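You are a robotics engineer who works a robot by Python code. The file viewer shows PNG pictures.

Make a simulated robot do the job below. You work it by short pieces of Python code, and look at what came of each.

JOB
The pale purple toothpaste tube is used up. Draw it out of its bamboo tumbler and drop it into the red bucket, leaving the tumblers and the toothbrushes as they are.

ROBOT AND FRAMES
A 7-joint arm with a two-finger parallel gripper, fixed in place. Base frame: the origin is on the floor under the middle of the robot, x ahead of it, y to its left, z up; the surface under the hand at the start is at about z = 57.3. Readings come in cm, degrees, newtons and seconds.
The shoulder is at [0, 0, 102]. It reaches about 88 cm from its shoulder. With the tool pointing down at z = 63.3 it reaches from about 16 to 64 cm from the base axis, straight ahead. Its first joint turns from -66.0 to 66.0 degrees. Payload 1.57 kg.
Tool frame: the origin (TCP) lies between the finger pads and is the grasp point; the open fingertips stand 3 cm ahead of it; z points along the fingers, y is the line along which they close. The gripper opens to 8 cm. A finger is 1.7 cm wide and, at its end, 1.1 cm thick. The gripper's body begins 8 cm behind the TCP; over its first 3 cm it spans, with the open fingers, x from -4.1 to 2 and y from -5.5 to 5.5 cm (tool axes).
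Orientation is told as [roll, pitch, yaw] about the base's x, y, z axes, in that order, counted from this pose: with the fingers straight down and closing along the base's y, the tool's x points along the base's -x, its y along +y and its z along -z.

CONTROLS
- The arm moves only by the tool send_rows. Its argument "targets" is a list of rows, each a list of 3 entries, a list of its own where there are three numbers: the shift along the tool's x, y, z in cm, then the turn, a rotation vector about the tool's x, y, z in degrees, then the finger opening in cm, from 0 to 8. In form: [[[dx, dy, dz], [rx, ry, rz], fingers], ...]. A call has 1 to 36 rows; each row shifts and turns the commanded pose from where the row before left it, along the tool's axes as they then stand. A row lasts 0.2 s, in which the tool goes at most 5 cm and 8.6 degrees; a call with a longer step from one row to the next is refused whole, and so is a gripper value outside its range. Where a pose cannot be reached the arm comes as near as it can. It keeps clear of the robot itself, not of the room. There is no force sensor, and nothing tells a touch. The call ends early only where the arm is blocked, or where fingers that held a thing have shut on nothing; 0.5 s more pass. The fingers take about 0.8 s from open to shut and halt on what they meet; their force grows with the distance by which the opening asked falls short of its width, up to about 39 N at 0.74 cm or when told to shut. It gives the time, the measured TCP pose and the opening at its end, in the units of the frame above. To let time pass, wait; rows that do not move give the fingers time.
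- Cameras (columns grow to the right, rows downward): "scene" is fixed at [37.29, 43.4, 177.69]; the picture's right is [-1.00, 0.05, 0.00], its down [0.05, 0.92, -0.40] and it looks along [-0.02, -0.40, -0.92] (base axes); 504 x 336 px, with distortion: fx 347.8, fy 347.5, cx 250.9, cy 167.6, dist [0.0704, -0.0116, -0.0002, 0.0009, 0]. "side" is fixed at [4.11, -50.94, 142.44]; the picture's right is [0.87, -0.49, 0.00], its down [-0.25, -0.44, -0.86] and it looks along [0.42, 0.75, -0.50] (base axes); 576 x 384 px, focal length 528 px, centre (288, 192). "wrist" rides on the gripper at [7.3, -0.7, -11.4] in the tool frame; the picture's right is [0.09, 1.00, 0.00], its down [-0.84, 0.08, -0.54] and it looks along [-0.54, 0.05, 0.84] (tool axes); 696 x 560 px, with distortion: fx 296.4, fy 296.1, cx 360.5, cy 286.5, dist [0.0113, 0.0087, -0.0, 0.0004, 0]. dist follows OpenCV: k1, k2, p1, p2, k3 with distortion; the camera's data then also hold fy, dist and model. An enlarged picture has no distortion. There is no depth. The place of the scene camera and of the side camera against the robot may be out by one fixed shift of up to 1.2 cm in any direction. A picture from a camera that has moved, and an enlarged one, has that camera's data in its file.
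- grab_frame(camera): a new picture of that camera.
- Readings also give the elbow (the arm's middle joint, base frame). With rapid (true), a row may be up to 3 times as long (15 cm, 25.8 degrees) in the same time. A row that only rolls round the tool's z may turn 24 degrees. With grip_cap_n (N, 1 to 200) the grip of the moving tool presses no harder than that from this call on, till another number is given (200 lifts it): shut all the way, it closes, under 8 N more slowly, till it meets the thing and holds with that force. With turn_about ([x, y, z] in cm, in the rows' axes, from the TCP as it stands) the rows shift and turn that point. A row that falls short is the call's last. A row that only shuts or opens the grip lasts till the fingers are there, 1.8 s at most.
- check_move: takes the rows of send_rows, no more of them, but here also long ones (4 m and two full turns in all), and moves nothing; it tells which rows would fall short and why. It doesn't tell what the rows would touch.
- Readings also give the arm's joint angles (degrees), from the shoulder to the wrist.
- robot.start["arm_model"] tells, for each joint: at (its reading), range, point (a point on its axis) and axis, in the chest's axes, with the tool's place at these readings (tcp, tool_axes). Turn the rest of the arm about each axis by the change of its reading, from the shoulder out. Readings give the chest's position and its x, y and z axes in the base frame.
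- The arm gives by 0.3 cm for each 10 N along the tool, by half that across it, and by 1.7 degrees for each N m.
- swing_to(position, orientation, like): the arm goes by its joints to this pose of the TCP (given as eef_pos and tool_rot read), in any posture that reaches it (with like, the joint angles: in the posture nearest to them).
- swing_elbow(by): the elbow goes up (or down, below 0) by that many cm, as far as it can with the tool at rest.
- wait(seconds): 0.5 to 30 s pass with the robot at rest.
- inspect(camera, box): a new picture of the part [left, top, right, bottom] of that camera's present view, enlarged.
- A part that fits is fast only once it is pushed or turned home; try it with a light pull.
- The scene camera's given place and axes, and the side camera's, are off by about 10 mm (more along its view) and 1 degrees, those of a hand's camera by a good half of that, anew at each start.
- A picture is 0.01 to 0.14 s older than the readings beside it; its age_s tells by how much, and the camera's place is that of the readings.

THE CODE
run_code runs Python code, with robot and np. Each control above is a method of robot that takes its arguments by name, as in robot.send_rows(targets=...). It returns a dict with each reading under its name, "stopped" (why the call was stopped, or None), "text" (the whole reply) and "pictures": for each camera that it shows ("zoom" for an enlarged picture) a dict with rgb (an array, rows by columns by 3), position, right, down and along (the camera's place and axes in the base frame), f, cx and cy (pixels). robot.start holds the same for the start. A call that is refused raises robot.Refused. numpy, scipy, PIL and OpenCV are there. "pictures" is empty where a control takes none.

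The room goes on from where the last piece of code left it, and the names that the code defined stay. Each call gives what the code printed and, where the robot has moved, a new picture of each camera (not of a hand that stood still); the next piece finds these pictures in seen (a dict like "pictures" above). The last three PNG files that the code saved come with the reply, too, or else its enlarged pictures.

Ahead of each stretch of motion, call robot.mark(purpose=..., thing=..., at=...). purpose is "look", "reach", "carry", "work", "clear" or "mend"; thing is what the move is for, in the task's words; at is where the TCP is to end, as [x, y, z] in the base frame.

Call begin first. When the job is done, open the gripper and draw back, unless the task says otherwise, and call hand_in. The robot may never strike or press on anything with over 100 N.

Request:
begin()

```text
The code runs in /workdir/runs/start0.
t: 0.0
eef_pos: [29.58, 23.01, 115.61]
tool_rot: [0.0, 0.0, -0.1]
width: 8.01
joint angles: [-38.0, 5.1, 7.2, 83.7, 0.0, 84.0, 38.0]
elbow: [6.65, 5.12, 138.03]
chest position: [0.09, -0.01, 101.94]
chest axes: [[1.0, 0.0, 0.0], [0.0, 1.0, 0.0], [0.0, 0.0, 1.0]]
at 0 s; pictures: scene, wrist, side
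```

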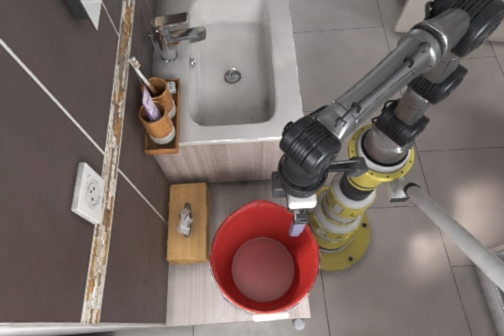

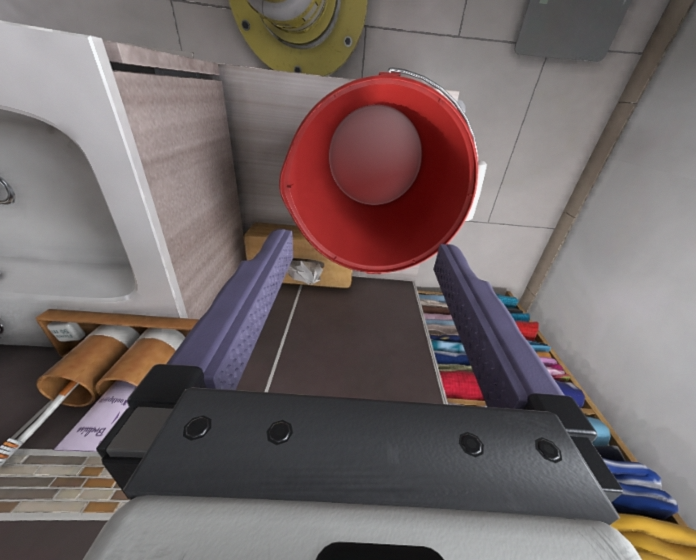

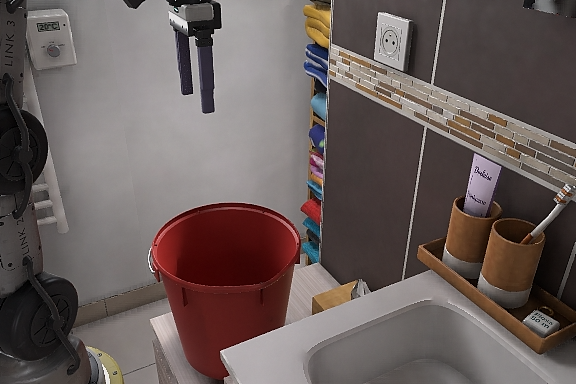

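```python
print({k:v for k,v in robot.start.items() if k not in ('pictures',)})
for c,p in robot.start['pictures'].items():
    print(c,{k:v for k,v in p.items() if k!='rgb'})
z1=robot.inspect(camera='side',box=[420,130,576,330])
z2=robot.inspect(camera='scene',box=[110,45,210,165])
z3=robot.inspect(camera='wrist',box=[0,290,210,490])
for z in (z1,z2,z3):
    print(z['text']); print({k:(v if k!='rgb' else v.shape) for k,v in z['pictures']['zoom'].items()})
```

```text
{'stopped': None, 'text': 't: 0.0\neef_pos: [29.58, 23.01, 115.61]\ntool_rot: [0.0, 0.0, -0.1]\nwidth: 8.01\njoint angles: [-38.0, 5.1, 7.2, 83.7, 0.0, 84.0, 38.0]\nelbow: [6.65, 5.12, 138.03]\nchest position: [0.09, -0.01, 101.94]\nchest axes: [[1.0, 0.0, 0.0], [0.0, 1.0, 0.0], [0.0, 0.0, 1.0]]', 't': 0.0, 'eef_pos': [29.58, 23.01, 115.61], 'tool_rot': [0.0, 0.0, -0.1], 'width': 8.01, 'joint angles': [-38.0, 5.1, 7.2, 83.7, 0.0, 84.0, 38.0], 'elbow': [6.65, 5.12, 138.03], 'chest position': [0.09, -0.01, 101.94], 'chest axes': [[1.0, 0.0, 0.0], [0.0, 1.0, 0.0], [0.0, 0.0, 1.0]], 'arm_model': {'at': [-38.01, 5.08, 7.17, 83.73, -0.01, 84.02, 38.01], 'range': [[-64.0, 64.0], [-84.0, 118.0], [-26.0, 95.0], [2.0, 147.0], [-164.0, 164.0], [-115.0, 115.0], [-172.0, 172.0]], 'point': [[0.0, 0.0, -11.8], [0.0, 0.0, 0.0], [1.29, 1.01, 18.41], [6.59, 5.15, 35.86], [14.1, 11.02, 37.74], [29.58, 23.12, 35.68], [29.58, 23.12, 29.08]], 'axis': [[0.0, 0.0, -1.0], [-0.6158, 0.7879, 0.0], [-0.6158, 0.7879, 0.0], [-0.6158, 0.7879, 0.0], [0.7836, 0.6124, -0.1043], [-0.6158, 0.7879, -0.0001], [0.0, -0.0001, -1.0]], 'slides': [False, False, False, False, False, False, False], 'tcp': [29.58, 23.11, 13.58], 'tool_axes': [[-1.0, 0.0, 0.0], [0.0, 1.0, -0.0001], [0.0, -0.0001, -1.0]]}}
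scene {'position': array([ 37.29,  43.4 , 177.69]), 'right': array([-0.9988,  0.0496,  0.    ]), 'down': array([ 0.0455,  0.9171, -0.3961]), 'along': array([-0.0196, -0.3956, -0.9182]), 'f': 347.8, 'cx': 250.9, 'cy': 167.6, 'fy': 347.5, 'dist': array([ 0.0704, -0.0116, -0.0002,  0.0009,  0.    ]), 'model': 'radial', 'age_s': 0.044}
wrist {'position': array([ 22.08,  22.44, 127.02]), 'right': array([-9.150e-02,  9.959e-01,  4.000e-04]), 'down': array([0.8368, 0.0766, 0.5421]), 'along': array([ 0.5398,  0.0499, -0.8403]), 'f': 296.4, 'cx': 360.5, 'cy': 286.5, 'fy': 296.1, 'dist': array([ 0.0113,  0.0087, -0.    ,  0.0004,  0.    ]), 'model': 'radial', 'age_s': 0.025}
side {'position': array([  4.11, -50.94, 142.44]), 'right': array([ 0.8715, -0.4904,  0.    ]), 'down': array([-0.2461, -0.4373, -0.865 ]), 'along': array([ 0.4242,  0.7538, -0.5018]), 'f': 527.5, 'cx': 288.0, 'cy': 192.0, 'age_s': 0.031}
1.92 times; it has an f, cx and cy of its own
{'position': array([  4.11, -50.94, 142.44]), 'right': array([ 0.8715, -0.4904,  0.    ]), 'down': array([-0.2461, -0.4373, -0.865 ]), 'along': array([ 0.4242,  0.7538, -0.5018]), 'f': 1012.8, 'cx': 23.0, 'cy': 119.0, 'age_s': 0.031, 'rgb': (384, 576, 3)}
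2.79 times; it has an f, cx and cy of its own
{'position': array([ 37.29,  43.4 , 177.69]), 'right': array([-0.9988,  0.0496,  0.    ]), 'down': array([ 0.0455,  0.9171, -0.3961]), 'along': array([-0.0196, -0.3956, -0.9182]), 'f': 969.9, 'cx': 503.0, 'cy': 338.8, 'age_s': 0.044, 'rgb': (332, 504, 3)}
2.84 times; it has an f, cx and cy of its own
{'position': array([ 22.08,  22.44, 127.02]), 'right': array([-9.150e-02,  9.959e-01,  4.000e-04]), 'down': array([0.8368, 0.0766, 0.5421]), 'along': array([ 0.5398,  0.0499, -0.8403]), 'f': 841.6, 'cx': 999.4, 'cy': -9.8, 'age_s': 0.025, 'rgb': (562, 696, 3)}
at 0 s; pictures: 002_zoom.png, 003_zoom.png, 004_zoom.png
```

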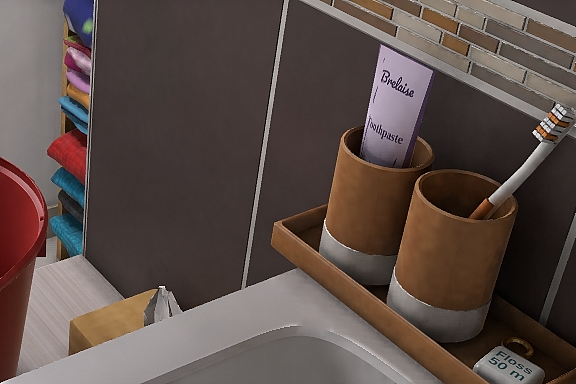

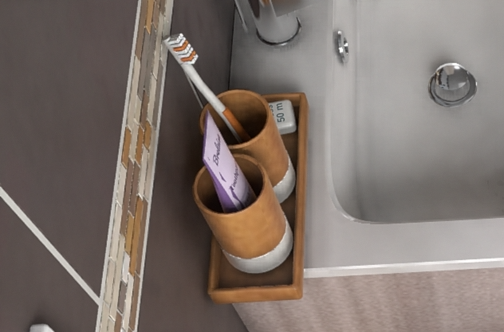

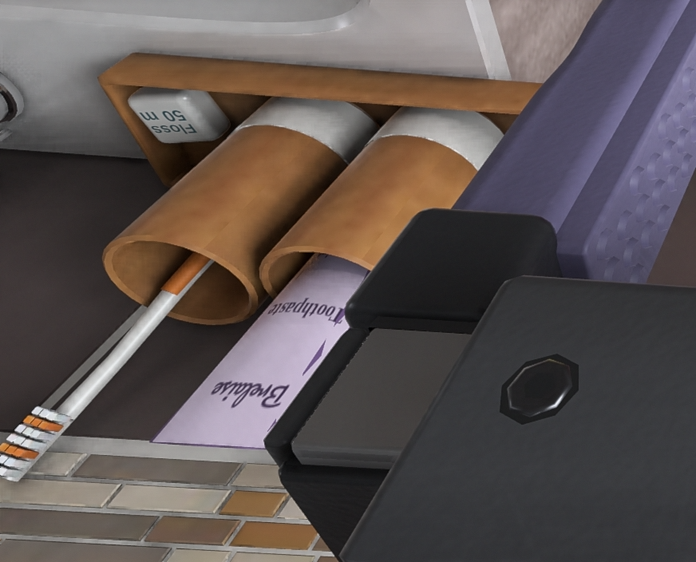

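```python
Zs=robot.inspect(camera='side',box=[435,145,535,225])['pictures']['zoom']
Zc=robot.inspect(camera='scene',box=[115,75,199,131])['pictures']['zoom']
Zw=robot.inspect(camera='wrist',box=[30,360,146,460])['pictures']['zoom']
for z in (Zs,Zc,Zw):
    print({k:(v if k!='rgb' else v.shape) for k,v in z.items()})
```

```text
{'position': array([  4.11, -50.94, 142.44]), 'right': array([ 0.8715, -0.4904,  0.    ]), 'down': array([-0.2461, -0.4373, -0.865 ]), 'along': array([ 0.4242,  0.7538, -0.5018]), 'f': 2532.1, 'cx': -657.6, 'cy': 225.6, 'age_s': 0.031, 'rgb': (384, 576, 3)}
{'position': array([ 37.29,  43.4 , 177.69]), 'right': array([-0.9988,  0.0496,  0.    ]), 'down': array([ 0.0455,  0.9171, -0.3961]), 'along': array([-0.0196, -0.3956, -0.9182]), 'f': 2064.3, 'cx': 804.3, 'cy': 546.6, 'age_s': 0.044, 'rgb': (332, 504, 3)}
{'position': array([ 22.08,  22.44, 127.02]), 'right': array([-9.150e-02,  9.959e-01,  4.000e-04]), 'down': array([0.8368, 0.0766, 0.5421]), 'along': array([ 0.5398,  0.0499, -0.8403]), 'f': 1675.7, 'cx': 1855.8, 'cy': -405.4, 'age_s': 0.025, 'rgb': (562, 696, 3)}
at 0 s; pictures: 005_zoom.png, 006_zoom.png, 007_zoom.png
```

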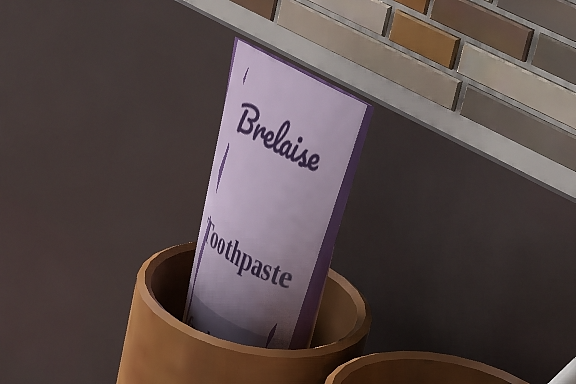

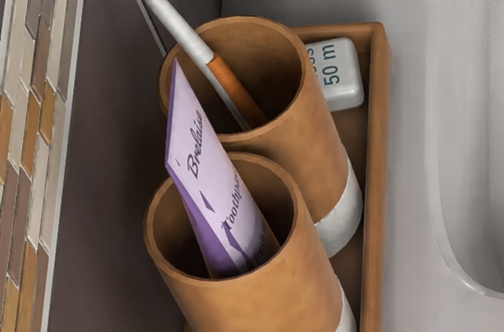

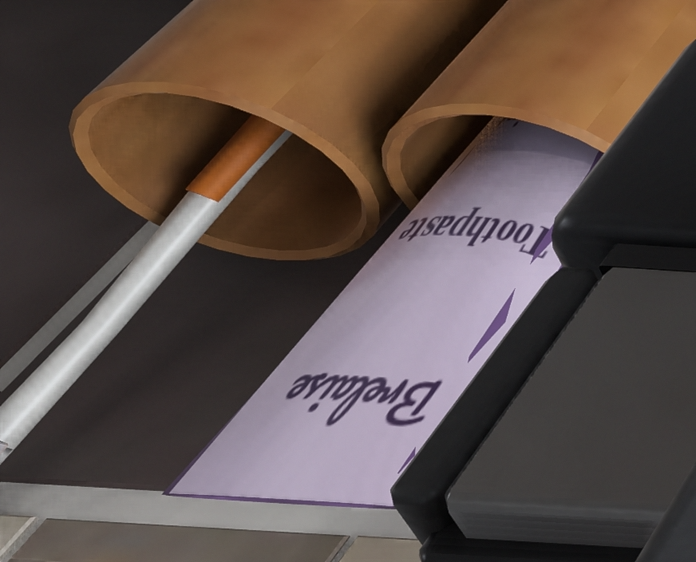

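```python
import cv2
from PIL import Image, ImageDraw
from scipy.spatial.transform import Rotation as Rot
np.set_printoptions(precision=2,suppress=True)
def ray(c,uv):
    u,v=uv
    if c.get('dist') is not None:
        K=np.array([[c['f'],0,c['cx']],[0,c.get('fy',c['f']),c['cy']],[0,0,1]])
        x,y=cv2.undistortPoints(np.array([[[u,v]]],float),K,np.array(c['dist']))[0,0]
    else:
        x,y=(u-c['cx'])/c['f'],(v-c['cy'])/c['f']
    d=x*np.array(c['right'])+y*np.array(c['down'])+np.array(c['along'])
    return np.array(c['position'],float),d/np.linalg.norm(d)
def tri(*obs):
    A=np.zeros((3,3));b=np.zeros(3);rs=[ray(c,uv) for c,uv in obs]
    for o,d in rs:
        M=np.eye(3)-np.outer(d,d);A+=M;b+=M@o
    p=np.linalg.solve(A,b)
    return p,np.array([np.linalg.norm(np.cross(p-o,d)) for o,d in rs])
def proj(c,P):
    P=np.atleast_2d(P)-np.array(c['position'])
    Q=np.stack([P@np.array(c['right']),P@np.array(c['down']),P@np.array(c['along'])],1)
    K=np.array([[c['f'],0,c['cx']],[0,c.get('fy',c['f']),c['cy']],[0,0,1]])
    d=np.array(c['dist']) if c.get('dist') is not None else np.zeros(5)
    return cv2.projectPoints(Q,np.zeros(3),np.zeros(3),K,d)[0][:,0]
def onplane(c,uv,ax,val):
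    o,d=ray(c,uv);return o+d*(val-o[ax])/d[ax]
S=robot.start['pictures'];sc,sd,wr=S['scene'],S['side'],S['wrist']
z1,z2,z3=[z['pictures']['zoom'] for z in (z1,z2,z3)]
print('A',tri((Zs,(373,104)),(Zc,(175,57)),(Zw,(165,493))),tri((Zs,(373,104)),(Zc,(175,57))))
print('B',tri((Zs,(235,37)),(Zc,(166,165))))
print('e of Toothpaste',tri((Zs,(287,282)),(Zw,(406,230))))
print('e of Brelaise',tri((Zs,(313,163)),(Zw,(297,387)),(Zc,(199,116))))
print('brush top',tri((z1,(567,108)),(z2,(172,37)),(z3,(0,470))))
print('brush orange',tri((z1,(488,204)),(z2,(225,111)),(z3,(173,290))))
print('tray corner front high-y',tri((z1,(275,222)),(z2,(302,286))))
print('tray corner front low-y',tri((sd,(543,341)),(z2,(305,95)),(z3,(133,57))))
print('floss',tri((z1,(513,366)),(z2,(279,113)),(z3,(170,125))))
print('socket',tri((sd,(390,40)),(sc,(93,194))))
print('sink corner', tri((sd,(221,351)),(wr,(74,39))))
for nm,c in S.items():
    Image.fromarray(c['rgb']).resize((c['rgb'].shape[1]*2,c['rgb'].shape[0]*2),Image.LANCZOS).save(f'{nm}2.png')
```

```text
A (array([ 60.43,  -9.54, 108.48]), array([1.02, 0.18, 0.88])) (array([ 60.56,  -9.37, 109.07]), array([0.53, 0.53]))
B (array([ 60.57,  -4.21, 109.01]), array([0.52, 0.52]))
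e of Toothpaste (array([ 59.73,  -8.64, 102.47]), array([0.82, 0.82]))
e of Brelaise (array([ 59.99,  -8.32, 106.2 ]), array([0.95, 0.78, 0.23]))
brush top (array([ 64.05, -17.58, 108.31]), array([1.01, 0.07, 1.02]))
brush orange (array([ 61.47, -15.4 , 100.37]), array([0.89, 0.23, 0.69]))
tray corner front high-y (array([55.71, -0.7 , 92.04]), array([0.86, 0.86]))
tray corner front low-y (array([ 56.01, -23.95,  90.45]), array([1.51, 0.49, 1.51]))
floss (array([ 58.83, -21.69,  91.43]), array([1.07, 0.6 , 0.54]))
socket (array([ 64.6 ,  21.39, 118.96]), array([0.59, 0.59]))
sink corner (array([20.53, -4.38, 90.54]), array([0.13, 0.13]))
at 0 s; pictures: scene2.png, wrist2.png, side2.png
```

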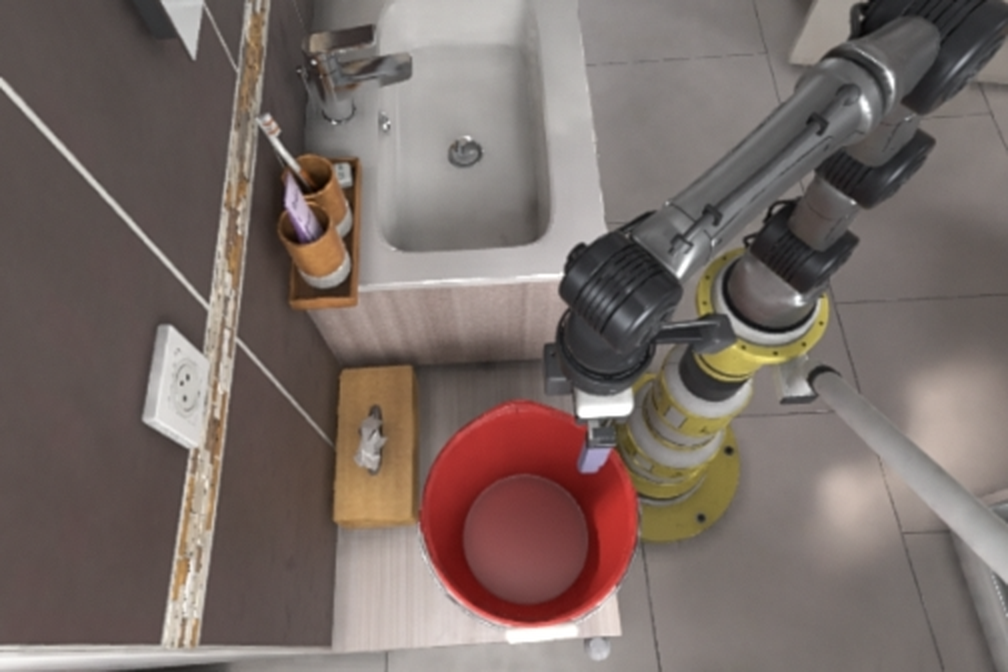

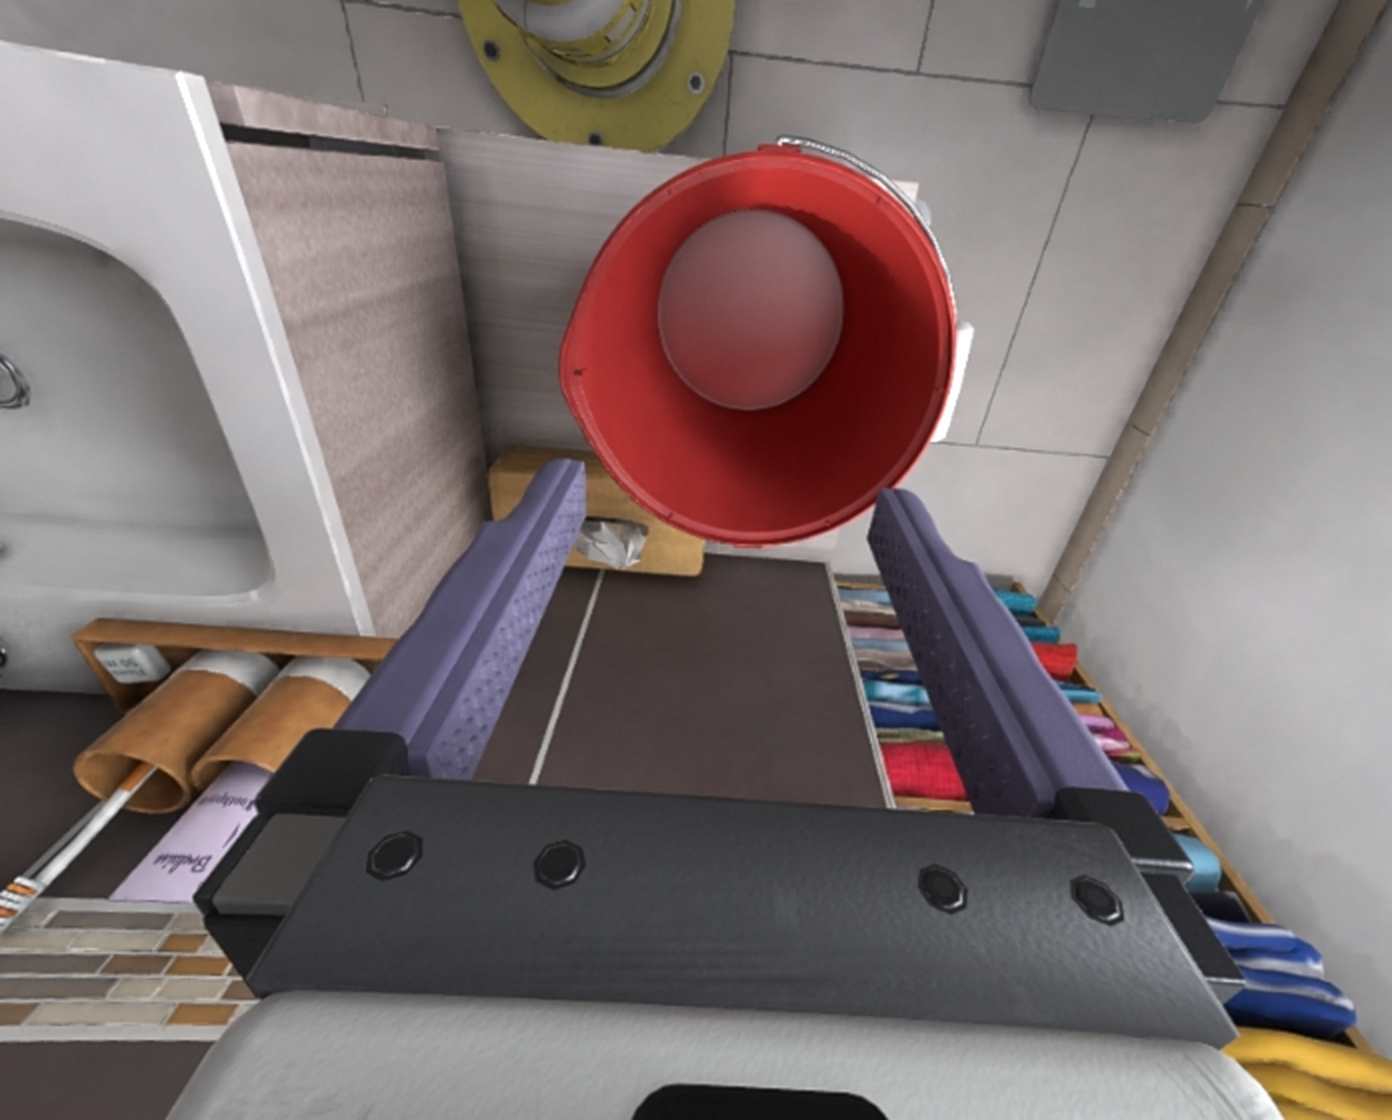

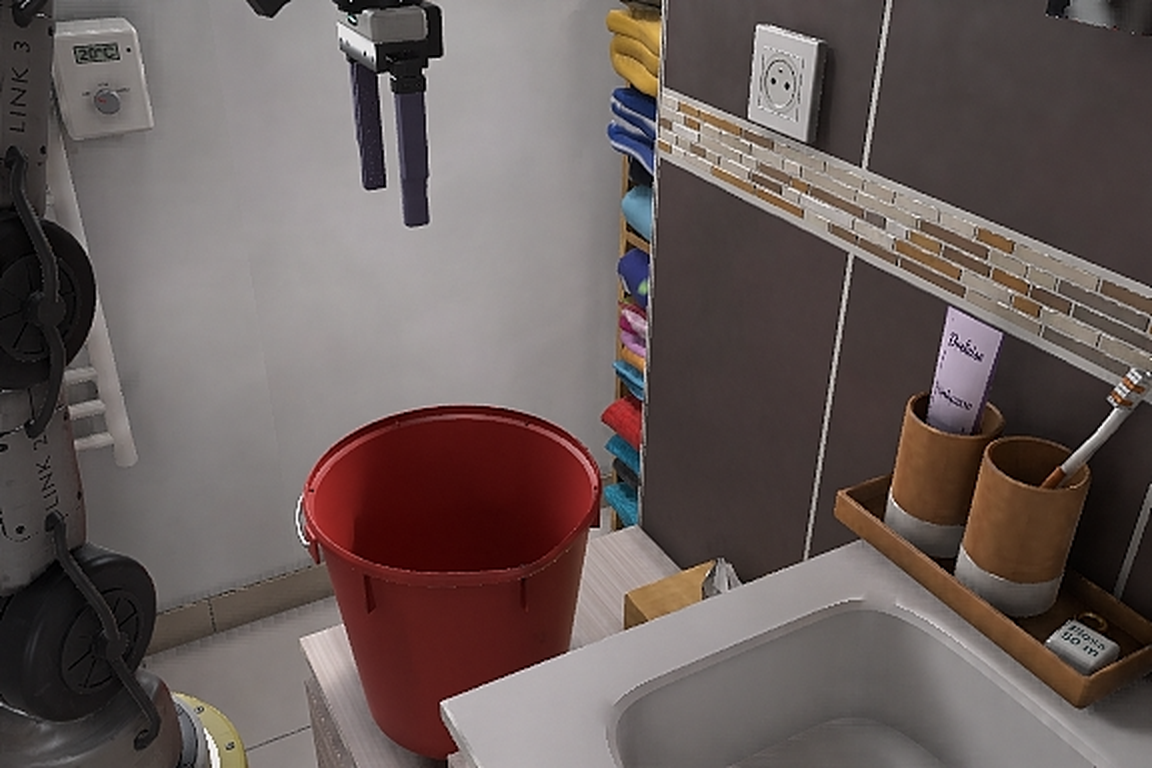

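```python
Ya=robot.inspect(camera='side',box=[486,0,576,60])['pictures']['zoom']
Yb=robot.inspect(camera='scene',box=[40,0,160,80])['pictures']['zoom']
Yc=robot.inspect(camera='side',box=[110,0,290,120])['pictures']['zoom']
for z in (Ya,Yb,Yc):
    print({k:(v if k!='rgb' else v.shape) for k,v in z.items() if k in('f','cx','cy','rgb')})
tcp=np.array(robot.start['eef_pos'])
print(proj(Yc,[tcp+[0,-4.55,-3],tcp+[0,4.55,-3]]))
print(proj(sc,[tcp+[0,-4.55,-3],tcp+[0,4.55,-3]]))
print(proj(wr,[tcp+[-.85,-4.0,-3],tcp+[-.85,4.0,-3],tcp+[.85,-4.0,-3],tcp+[.85,4.0,-3]]))
```

```text
{'f': 3376.1, 'cx': -1267.2, 'cy': 1228.8, 'rgb': (384, 576, 3)}
{'f': 1458.3, 'cx': 870.3, 'cy': 689.8, 'rgb': (332, 504, 3)}
{'f': 1688.1, 'cx': 569.6, 'cy': 614.4, 'rgb': (384, 576, 3)}
[[313.71 380.62]
 [245.69 320.42]]
[[283.15 180.33]
 [287.36 225.  ]]
[[283.51 238.6 ]
 [433.86 251.2 ]
 [285.02 266.91]
 [427.1  278.16]]
at 0 s; pictures: 008_zoom.png, 009_zoom.png, 010_zoom.png
```

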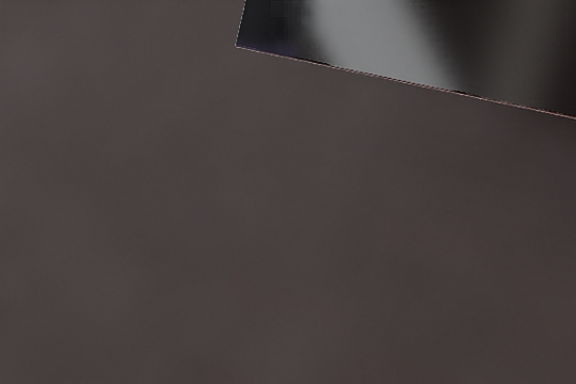

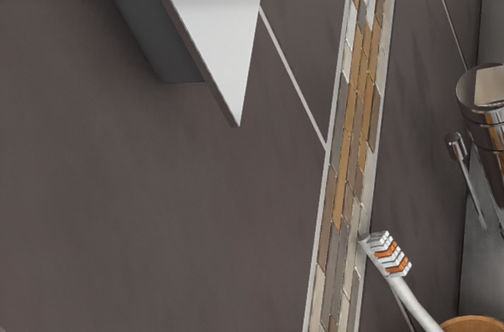

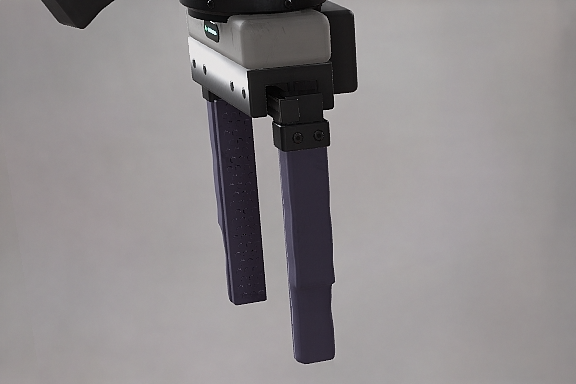

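```python
print('mirror corner',tri((Ya,(237,45)),(Yb,(239,126))))
Yd=robot.inspect(camera='scene',box=[255,185,345,245])['pictures']['zoom']
Ye=robot.inspect(camera='wrist',box=[240,60,500,300])['pictures']['zoom']
Yf=robot.inspect(camera='side',box=[135,190,375,350])['pictures']['zoom']
```

```text
mirror corner (array([ 62.6 ,  -5.85, 129.25]), array([0.33, 0.33]))
at 0 s; pictures: 011_zoom.png, 012_zoom.png, 013_zoom.png
```

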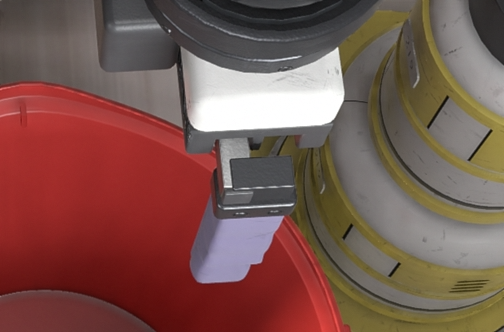

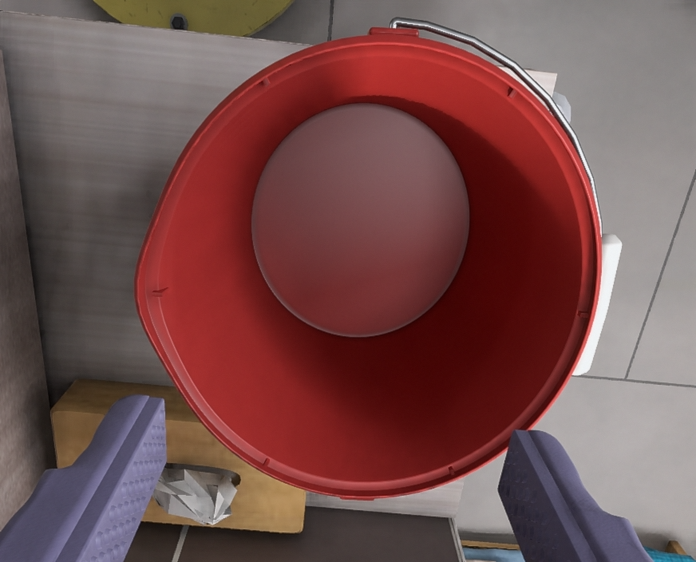

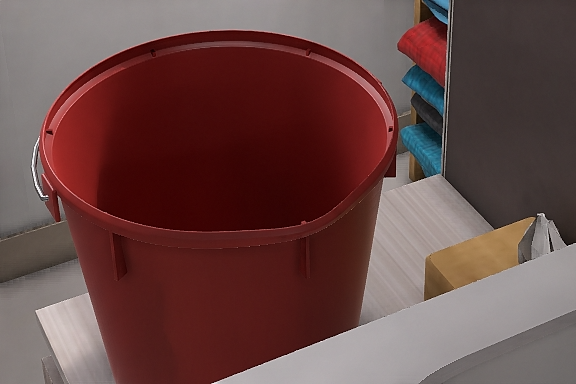

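```python
from scipy.optimize import least_squares
def adj(c,p):
    R=Rot.from_rotvec(np.radians(p[3:])).as_matrix();d=dict(c)
    d['position']=np.array(c['position'])+p[:3]
    for k in('right','down','along'): d[k]=R@np.array(c[k])
    return d
# cam idx 0 scene,1 side,2 wrist
OBS={
'A':[(1,Zs,(373,104)),(0,Zc,(175,57)),(2,Zw,(165,493))],
'B':[(1,Zs,(235,37)),(0,Zc,(166,165))],
'e1':[(1,Zs,(287,282)),(2,Zw,(406,230))],
'e2':[(1,Zs,(313,163)),(2,Zw,(297,387)),(0,Zc,(199,116))],
'orange':[(1,z1,(488,204)),(0,z2,(225,111)),(2,z3,(173,290))],
'tray1':[(1,z1,(275,222)),(0,z2,(302,286))],
'floss':[(1,z1,(513,366)),(0,z2,(279,113)),(2,z3,(170,125))],
'socket':[(1,sd,(389.5,39.5)),(0,sc,(93,194))],
'sink':[(1,sd,(220,351)),(2,wr,(59,35))],
'mirror':[(1,Ya,(237,45)),(0,Yb,(239,126))],
'r0':[(2,Ye,(155,292)),(1,Yf,(303,222)),(0,Yd,(23,103))],
'r2':[(2,Ye,(511,92)),(1,Yf,(50,132))],
'r3':[(2,Ye,(583,314)),(1,Yf,(154,53))],
'r4':[(2,Ye,(451,470)),(1,Yf,(308,51))],
'r5':[(2,Ye,(266,461)),(1,Yf,(390,129))],
'tab1':[(1,Yf,(36,310)),(2,Ye,(557,73)),(0,sc,(310.5,317))],
'tab2':[(1,Yf,(440,175)),(0,sc,(166,325))],
'tissue':[(1,Yf,(427,257)),(0,sc,(208,262))],
}
del OBS['sink']
KN=[(1,Yc,(315,360),tcp+[0,-4.55,-3]),(1,Yc,(248,301),tcp+[0,4.55,-3]),(0,Yd,(220,282),tcp+[0,5.1,-3]),
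    (2,Ye,(164,399),tcp+[-.85,-4,-3]),(2,Ye,(514,431),tcp+[-.85,4,-3])]
names=list(OBS)
P0=np.array([tri(*[(c,uv) for i,c,uv in OBS[n]])[0] for n in names])
F0=[347.8,527.5,296.4]
def res(x,usew=True):
    cp=x[:18].reshape(3,6);P=x[18:].reshape(-1,3);r=[]
    for n,p in zip(names,P):
        for i,c,uv in OBS[n]:
            r+=list((proj(adj(c,cp[i]),p)[0]-uv)*F0[i]/c['f']/0.6)
    for i,c,uv,p in KN:
        r+=list((proj(adj(c,cp[i]),p)[0]-uv)*F0[i]/c['f']/(1.0 if i<2 else 3))
    for i in range(3):
        s=1 if i<2 else .55
        r+=list(cp[i,:3]/(0.9*s))+list(cp[i,3:]/(0.7*s))
    r+=[(P[names.index('tab1'),2]-57.3)/.3,(P[names.index('tab2'),2]-57.3)/.3]
    return np.array(r)
sol=least_squares(res,np.r_[np.zeros(18),P0.ravel()],loss='soft_l1')
cp=sol.x[:18].reshape(3,6);print(cp)
PP=dict(zip(names,sol.x[18:].reshape(-1,3)))
for n in names: print(n,PP[n])
print(res(sol.x))
```

```text
[[ 0.17 -1.6  -2.44 -0.47 -0.52 -0.26]
 [ 0.22 -0.19 -1.35  0.2  -0.17  0.35]
 [ 0.14 -0.26  0.67 -0.34 -0.12 -0.08]]
A [ 60.12  -9.97 108.73]
B [ 60.11  -4.88 108.77]
e1 [ 59.34  -9.04 102.77]
e2 [ 59.67  -8.8  106.52]
orange [ 61.13 -15.83 100.78]
tray1 [55.53 -1.58 92.16]
floss [ 58.83 -22.16  91.87]
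socket [ 63.79  20.27 118.78]
mirror [ 62.06  -6.31 128.62]
r0 [34.41 12.32 83.11]
r2 [22.   31.99 82.89]
r3 [33.39 39.39 82.7 ]
r4 [45.2  33.1  82.77]
r5 [45.76 19.73 82.65]
tab1 [20.21 41.1  57.41]
tab2 [64.47 40.83 57.06]
tissue [52.08 23.87 63.57]
[-0.2   1.05  0.26  0.23 -0.    1.01  0.15 -0.08  0.21  0.17  0.06 -0.1
  0.   -0.11  0.15  0.    0.19  0.14  0.54 -0.21  0.47 -0.62  0.39  0.08
  0.1  -0.54 -0.67  0.22 -1.65 -0.63 -0.21 -0.   -2.76  0.05 -0.23 -0.36
 -0.16  0.08 -0.14 -0.11  0.1  -0.08  0.12  0.15 -0.2   0.22  0.3   0.02
  1.55  0.62  0.03 -0.06  0.12 -0.01 -0.03  0.1  -0.15  0.04 -0.01  0.04
 -0.04  0.02  0.03 -0.16  0.15 -0.1   0.22  0.24  0.1   0.02  0.18  0.1
  0.36 -0.6   0.59 -0.08 -1.07  0.16 -5.84 -0.44  0.07 -0.13 -0.06  0.04
 -0.35 -0.15  0.33 -0.   -0.61 -0.33  0.19 -1.77 -2.71 -0.67 -0.75 -0.37
  0.24 -0.21 -1.49  0.28 -0.24  0.51  0.29 -0.53  1.35 -0.88 -0.3  -0.2
  0.37 -0.8 ]
at 0 s; pictures: none, as the robot has not moved
```

```python
def fitcircle(obs,x0):
    def r(x):
        return [np.linalg.norm(onplane(c,uv,2,x[2])[:2]-x[:2])-x[3] for c,uvs in obs for uv in uvs]
    s=least_squares(r,x0);return s.x,np.abs(s.fun).max()
aZs,aZc,aZw=adj(Zs,cp[1]),adj(Zc,cp[0]),adj(Zw,cp[2])
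print('tumbler rim',fitcircle([(aZs,[(138,280),(152,256),(185,244),(160,317),(215,344),(290,357),(350,343),(369,318),(345,281)]),
 (aZc,[(144,228),(160,187),(250,154),(290,178),(304,215),(280,265),(215,288),(165,269)]),
 (aZw,[(384,150),(405,117),(470,103),(560,120),(400,198)])],[60,-7,101,3.7]))
for nm,c,uv in [('side hi-y edge',aZs,(185,318)),('side lo-y edge',aZs,(311,345)),('wrist lo-y',aZw,(492,120)),('scene',aZc,(210,277)),('scene',aZc,(278,245))]:
    print(nm,onplane(c,uv,0,59.8))
print('dark mark',tri((aZs,(228,143)),(aZc,(201,191)),(aZw,(469,361))),tri((aZs,(217,193)),(aZc,(215,213)),(aZw,(514,289))))
print('dark mark low',tri((aZs,(276,324)),(aZc,(262,226))))
R0=np.diag([-1.,1,-1])
def ori(r,p,y): return Rot.from_euler('xyz',[r,p,y],degrees=True).as_matrix()@R0
def rows_from(p,R,poses):
    rows=[]
    for q,Q,w in poses:
        rows.append([[float(v) for v in R.T@(q-p)],[float(v) for v in np.degrees(Rot.from_matrix(R.T@Q).as_rotvec())],float(w)]);p,R=q,Q
    return rows
Rst=ori(*robot.start['tool_rot'])
for pit in (45,55):
    Rg=ori(0,-pit,0);G=np.array([60,-7.4,105.8]);pre=G-9*Rg[:,2]
    rows=rows_from(tcp,Rst,[(pre,Rg,8),(G,Rg,8),(G+[0,0,13],Rg,8),(G+[-10,8,13],Rg,8),(np.array([35,27,105]),ori(0,-pit+10,30),8),(np.array([36,27.5,86]),ori(0,-pit+20,35),8)])
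    print(robot.check_move(targets=rows)['text'])
```

```text
tumbler rim (array([ 60.05,  -7.38, 101.15,   3.35]), np.float64(0.08825520104725104))
side hi-y edge [59.8  -5.31 99.34]
side lo-y edge [ 59.8   -9.97 100.95]
wrist lo-y [59.8  -9.6  99.22]
scene [ 59.8   -3.12 103.45]
scene [ 59.8  -10.78  93.66]
dark mark (array([ 59.69,  -5.72, 105.72]), array([0.01, 0.02, 0.02])) (array([ 59.56,  -5.78, 104.04]), array([0.04, 0.04, 0.07]))
dark mark low (array([ 59.4 ,  -8.1 , 100.38]), array([0.82, 0.82]))
every row is in reach
every row is in reach
at 0 s; pictures: scene, wrist, side
```

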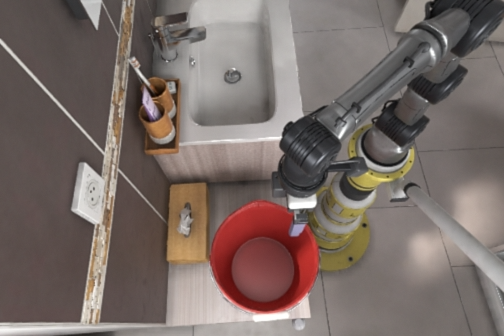

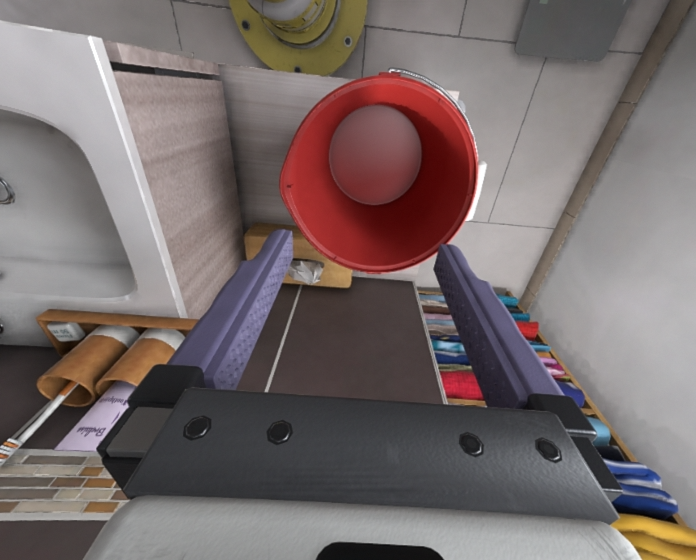

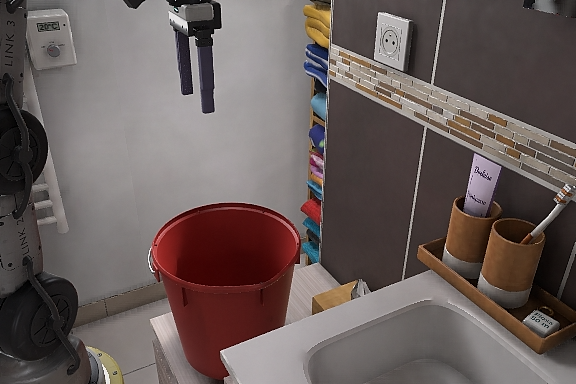

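```python
from scipy.spatial.transform import Slerp
from math import comb
def bez(P,s):
    n=len(P)-1;return sum(comb(n,i)*(1-s)**(n-i)*s**i*np.array(P[i],float) for i in range(n+1))
def ease(t): return t*t*(3-2*t)
def curve(P,Ra,Rb,n,w):
    ss=np.linspace(0,1,400);pts=np.array([bez(P,s) for s in ss]);L=np.r_[0,np.cumsum(np.linalg.norm(np.diff(pts,axis=0),axis=1))]
    sl=Slerp([0,1],Rot.from_matrix([Ra,Rb]));out=[]
    for i in range(1,n+1):
        e=ease(i/n);out.append((bez(P,np.interp(e*L[-1],L,ss)),sl(e).as_matrix(),w))
    return out
cur=[tcp.copy(),Rst.copy()]
def go(poses,**kw):
    r=robot.send_rows(targets=rows_from(cur[0],cur[1],poses),**kw)
    cur[0],cur[1]=poses[-1][0].copy(),poses[-1][1].copy()
    print(r['text'],r['stopped'],'cmd',cur[0]);return r
Rg=ori(0,-50,0);G=np.array([60.05,-7.4,106.0]);pre=G-8*Rg[:,2]
poses=curve([tcp,tcp+[7,-13,0],pre-7*Rg[:,2]+[0,2,-1],pre],Rst,Rg,14,8)
ck=robot.check_move(targets=rows_from(cur[0],cur[1],poses));print(ck['text'])
if 'every row' in ck['text']:
    robot.mark(purpose='reach',thing='pale purple toothpaste tube',at=[float(v) for v in pre])
    r=go(poses)
```

```text
every row is in reach
t: 3.3
eef_pos: [54.12, -7.26, 111.08]
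tool_rot: [-0.2, -49.9, 0.2]
width: 8.01
joint angles: [11.1, 0.1, 25.8, 90.9, 32.0, 16.1, -38.3]
elbow: [10.23, -2.21, 135.92]
joints allow a turn about the tool's z of: [220.0, -140.0]
chest position: [0.09, -0.01, 101.94]
chest axes: [[1.0, 0.0, 0.0], [0.0, 1.0, 0.0], [0.0, 0.0, 1.0]] None cmd [ 53.92  -7.4  111.14]
at 3 s; pictures: scene, wrist, side
```

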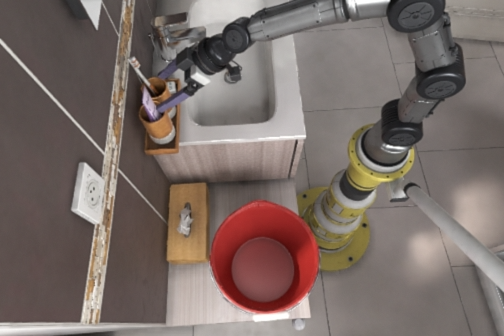

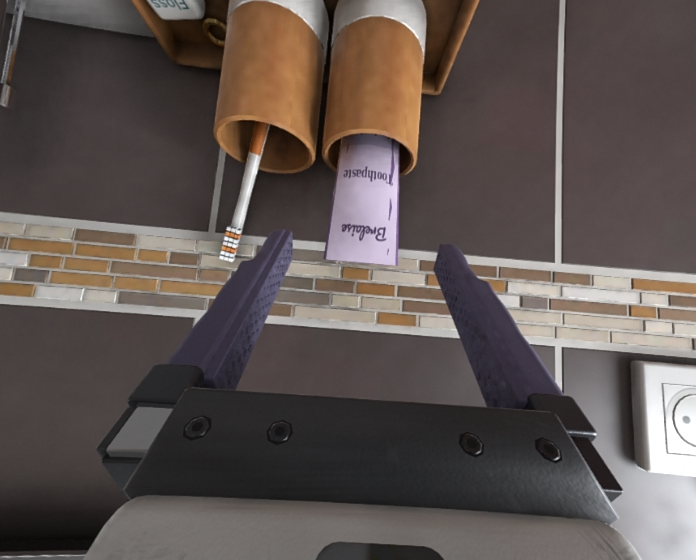

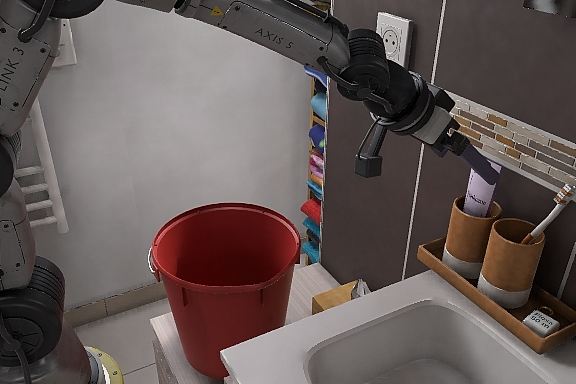

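```python
W1=robot.inspect(camera='wrist',box=[270,120,470,280])['pictures']['zoom']
C1=robot.inspect(camera='scene',box=[110,55,221,129])['pictures']['zoom']
S1=robot.inspect(camera='side',box=[425,140,545,220])['pictures']['zoom']
p1=np.array(r['eef_pos']);R1=ori(*r['tool_rot'])
print('wrist A,B',proj(W1,[PP['A'],PP['B']]))
print('wrist tips',proj(W1,[p1+R1@[.85,-4,3],p1+R1@[.85,4,3]]))
print('scene tips',proj(adj(C1,cp[0]),[p1+R1@[0,-4.5,3],p1+R1@[0,4.5,3]]))
print('side tips',proj(adj(S1,cp[1]),[p1+R1@[0,-4.5,3],p1+R1@[0,4.5,3]]))
```

```text
wrist A,B [[164.02 481.37]
 [428.19 505.41]]
wrist tips [[ 54.32 397.53]
 [579.51 442.26]]
scene tips [[226.82  96.24]
 [217.99 242.32]]
side tips [[331.47 174.41]
 [ 92.25  48.66]]
at 3 s; pictures: 020_zoom.png, 021_zoom.png, 022_zoom.png
```

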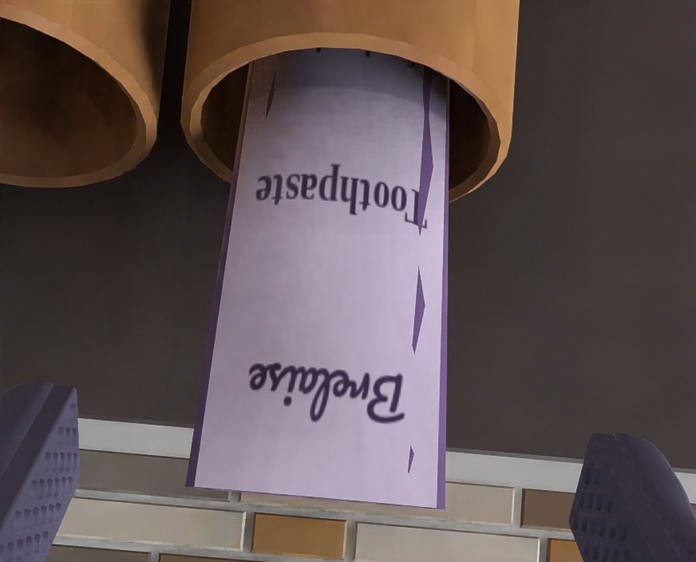

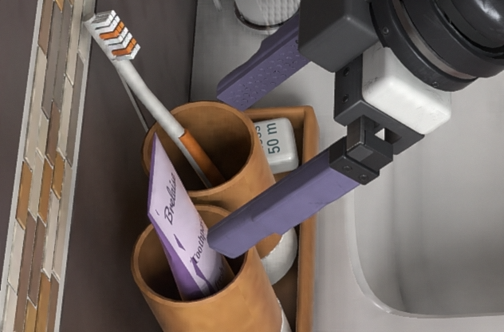

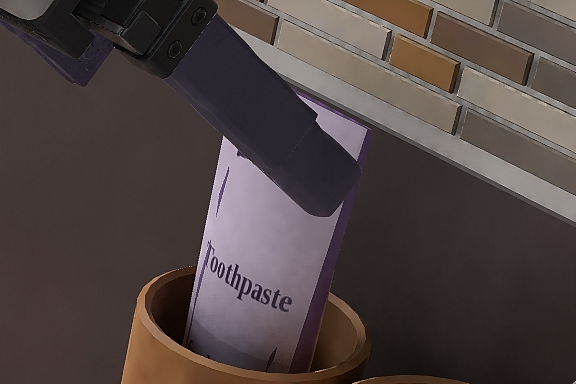

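```python
G=np.array([60.05,-7.45,106.0])
robot.mark(purpose='reach',thing='pale purple toothpaste tube',at=[float(v) for v in G])
poses=curve([cur[0],G],Rg,Rg,6,8)+[(G,Rg,8),(G,Rg,0)]
r=go(poses,grip_cap_n=14)
W2=robot.inspect(camera='wrist',box=[220,170,500,400])['pictures']['zoom']
C2=robot.inspect(camera='scene',box=[110,65,221,139])['pictures']['zoom']
S2=robot.inspect(camera='side',box=[425,140,545,220])['pictures']['zoom']
```

```text
t: 7.5
eef_pos: [60.05, -7.34, 106.04]
tool_rot: [-0.1, -50.0, 0.1]
width: 4.89
joint angles: [9.5, 10.2, 29.3, 81.0, 36.6, 12.3, -42.2]
elbow: [17.0, -2.38, 132.69]
joints allow a turn about the tool's z of: [230.0, -150.0]
chest position: [0.09, -0.01, 101.94]
chest axes: [[1.0, 0.0, 0.0], [0.0, 1.0, 0.0], [0.0, 0.0, 1.0]] None cmd [ 60.05  -7.45 106.  ]
at 8 s; pictures: scene, wrist, side, 024_zoom.png, 025_zoom.png, 026_zoom.png
```

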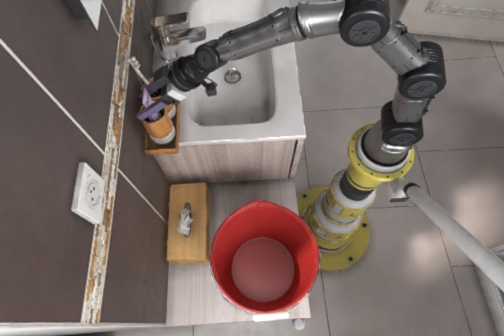

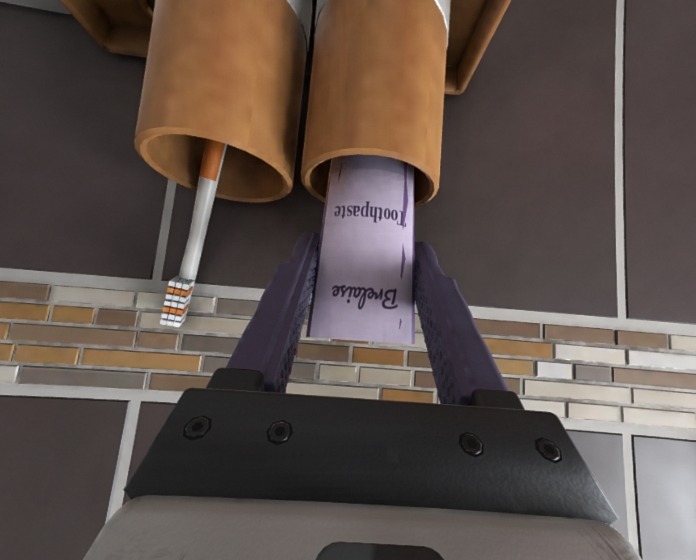

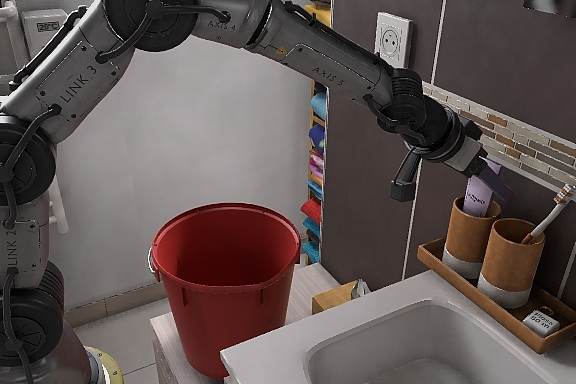

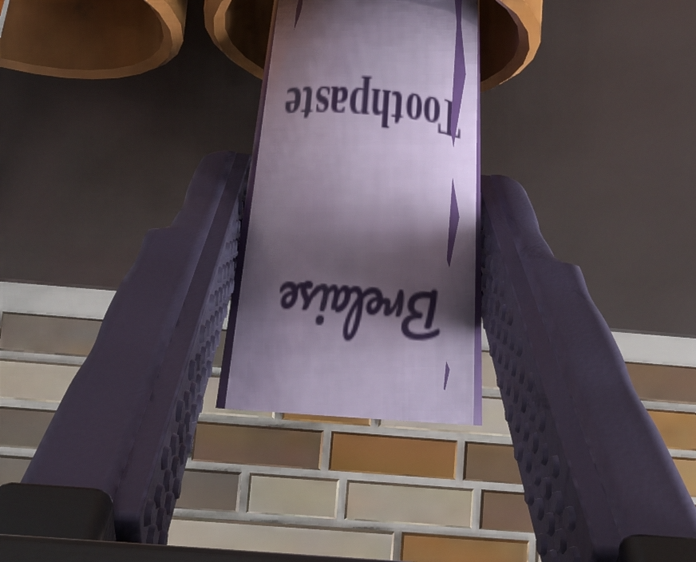

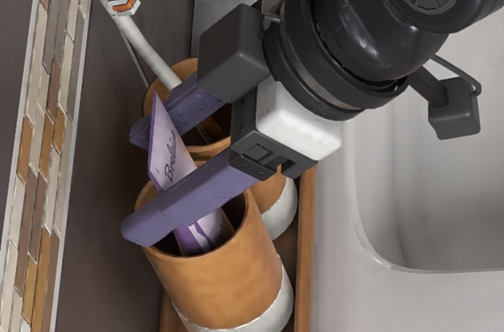

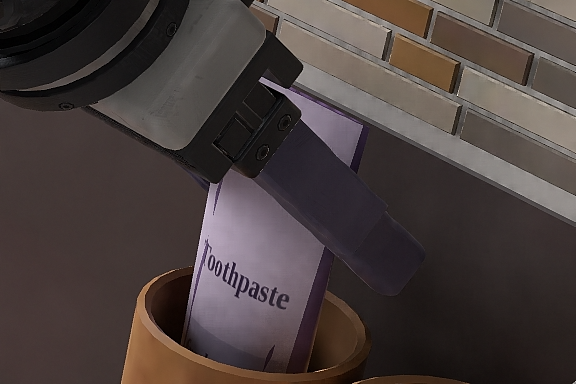

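```python
U=G+[0,0,13]
poses=curve([cur[0],U],Rg,Rg,9,0)
ck=robot.check_move(targets=rows_from(cur[0],cur[1],poses));print(ck['text'])
if 'every row' in ck['text']:
    robot.mark(purpose='carry',thing='pale purple toothpaste tube',at=[float(v) for v in U])
    r=go(poses)
    S3=robot.inspect(camera='side',box=[400,50,576,260])['pictures']['zoom']
    C3=robot.inspect(camera='scene',box=[90,40,240,160])['pictures']['zoom']
```

```text
every row is in reach
t: 9.7
eef_pos: [60.03, -7.2, 118.91]
tool_rot: [-0.1, -50.0, 0.0]
width: 4.89
joint angles: [9.5, 13.0, 12.2, 75.0, 14.2, 31.1, -18.5]
elbow: [14.38, -2.24, 135.24]
joints allow a turn about the tool's z of: [190.0, -150.0]
chest position: [0.09, -0.01, 101.94]
chest axes: [[1.0, 0.0, 0.0], [0.0, 1.0, 0.0], [0.0, 0.0, 1.0]] None cmd [ 60.05  -7.45 119.  ]
at 10 s; pictures: scene, wrist, side, 030_zoom.png, 031_zoom.png
```

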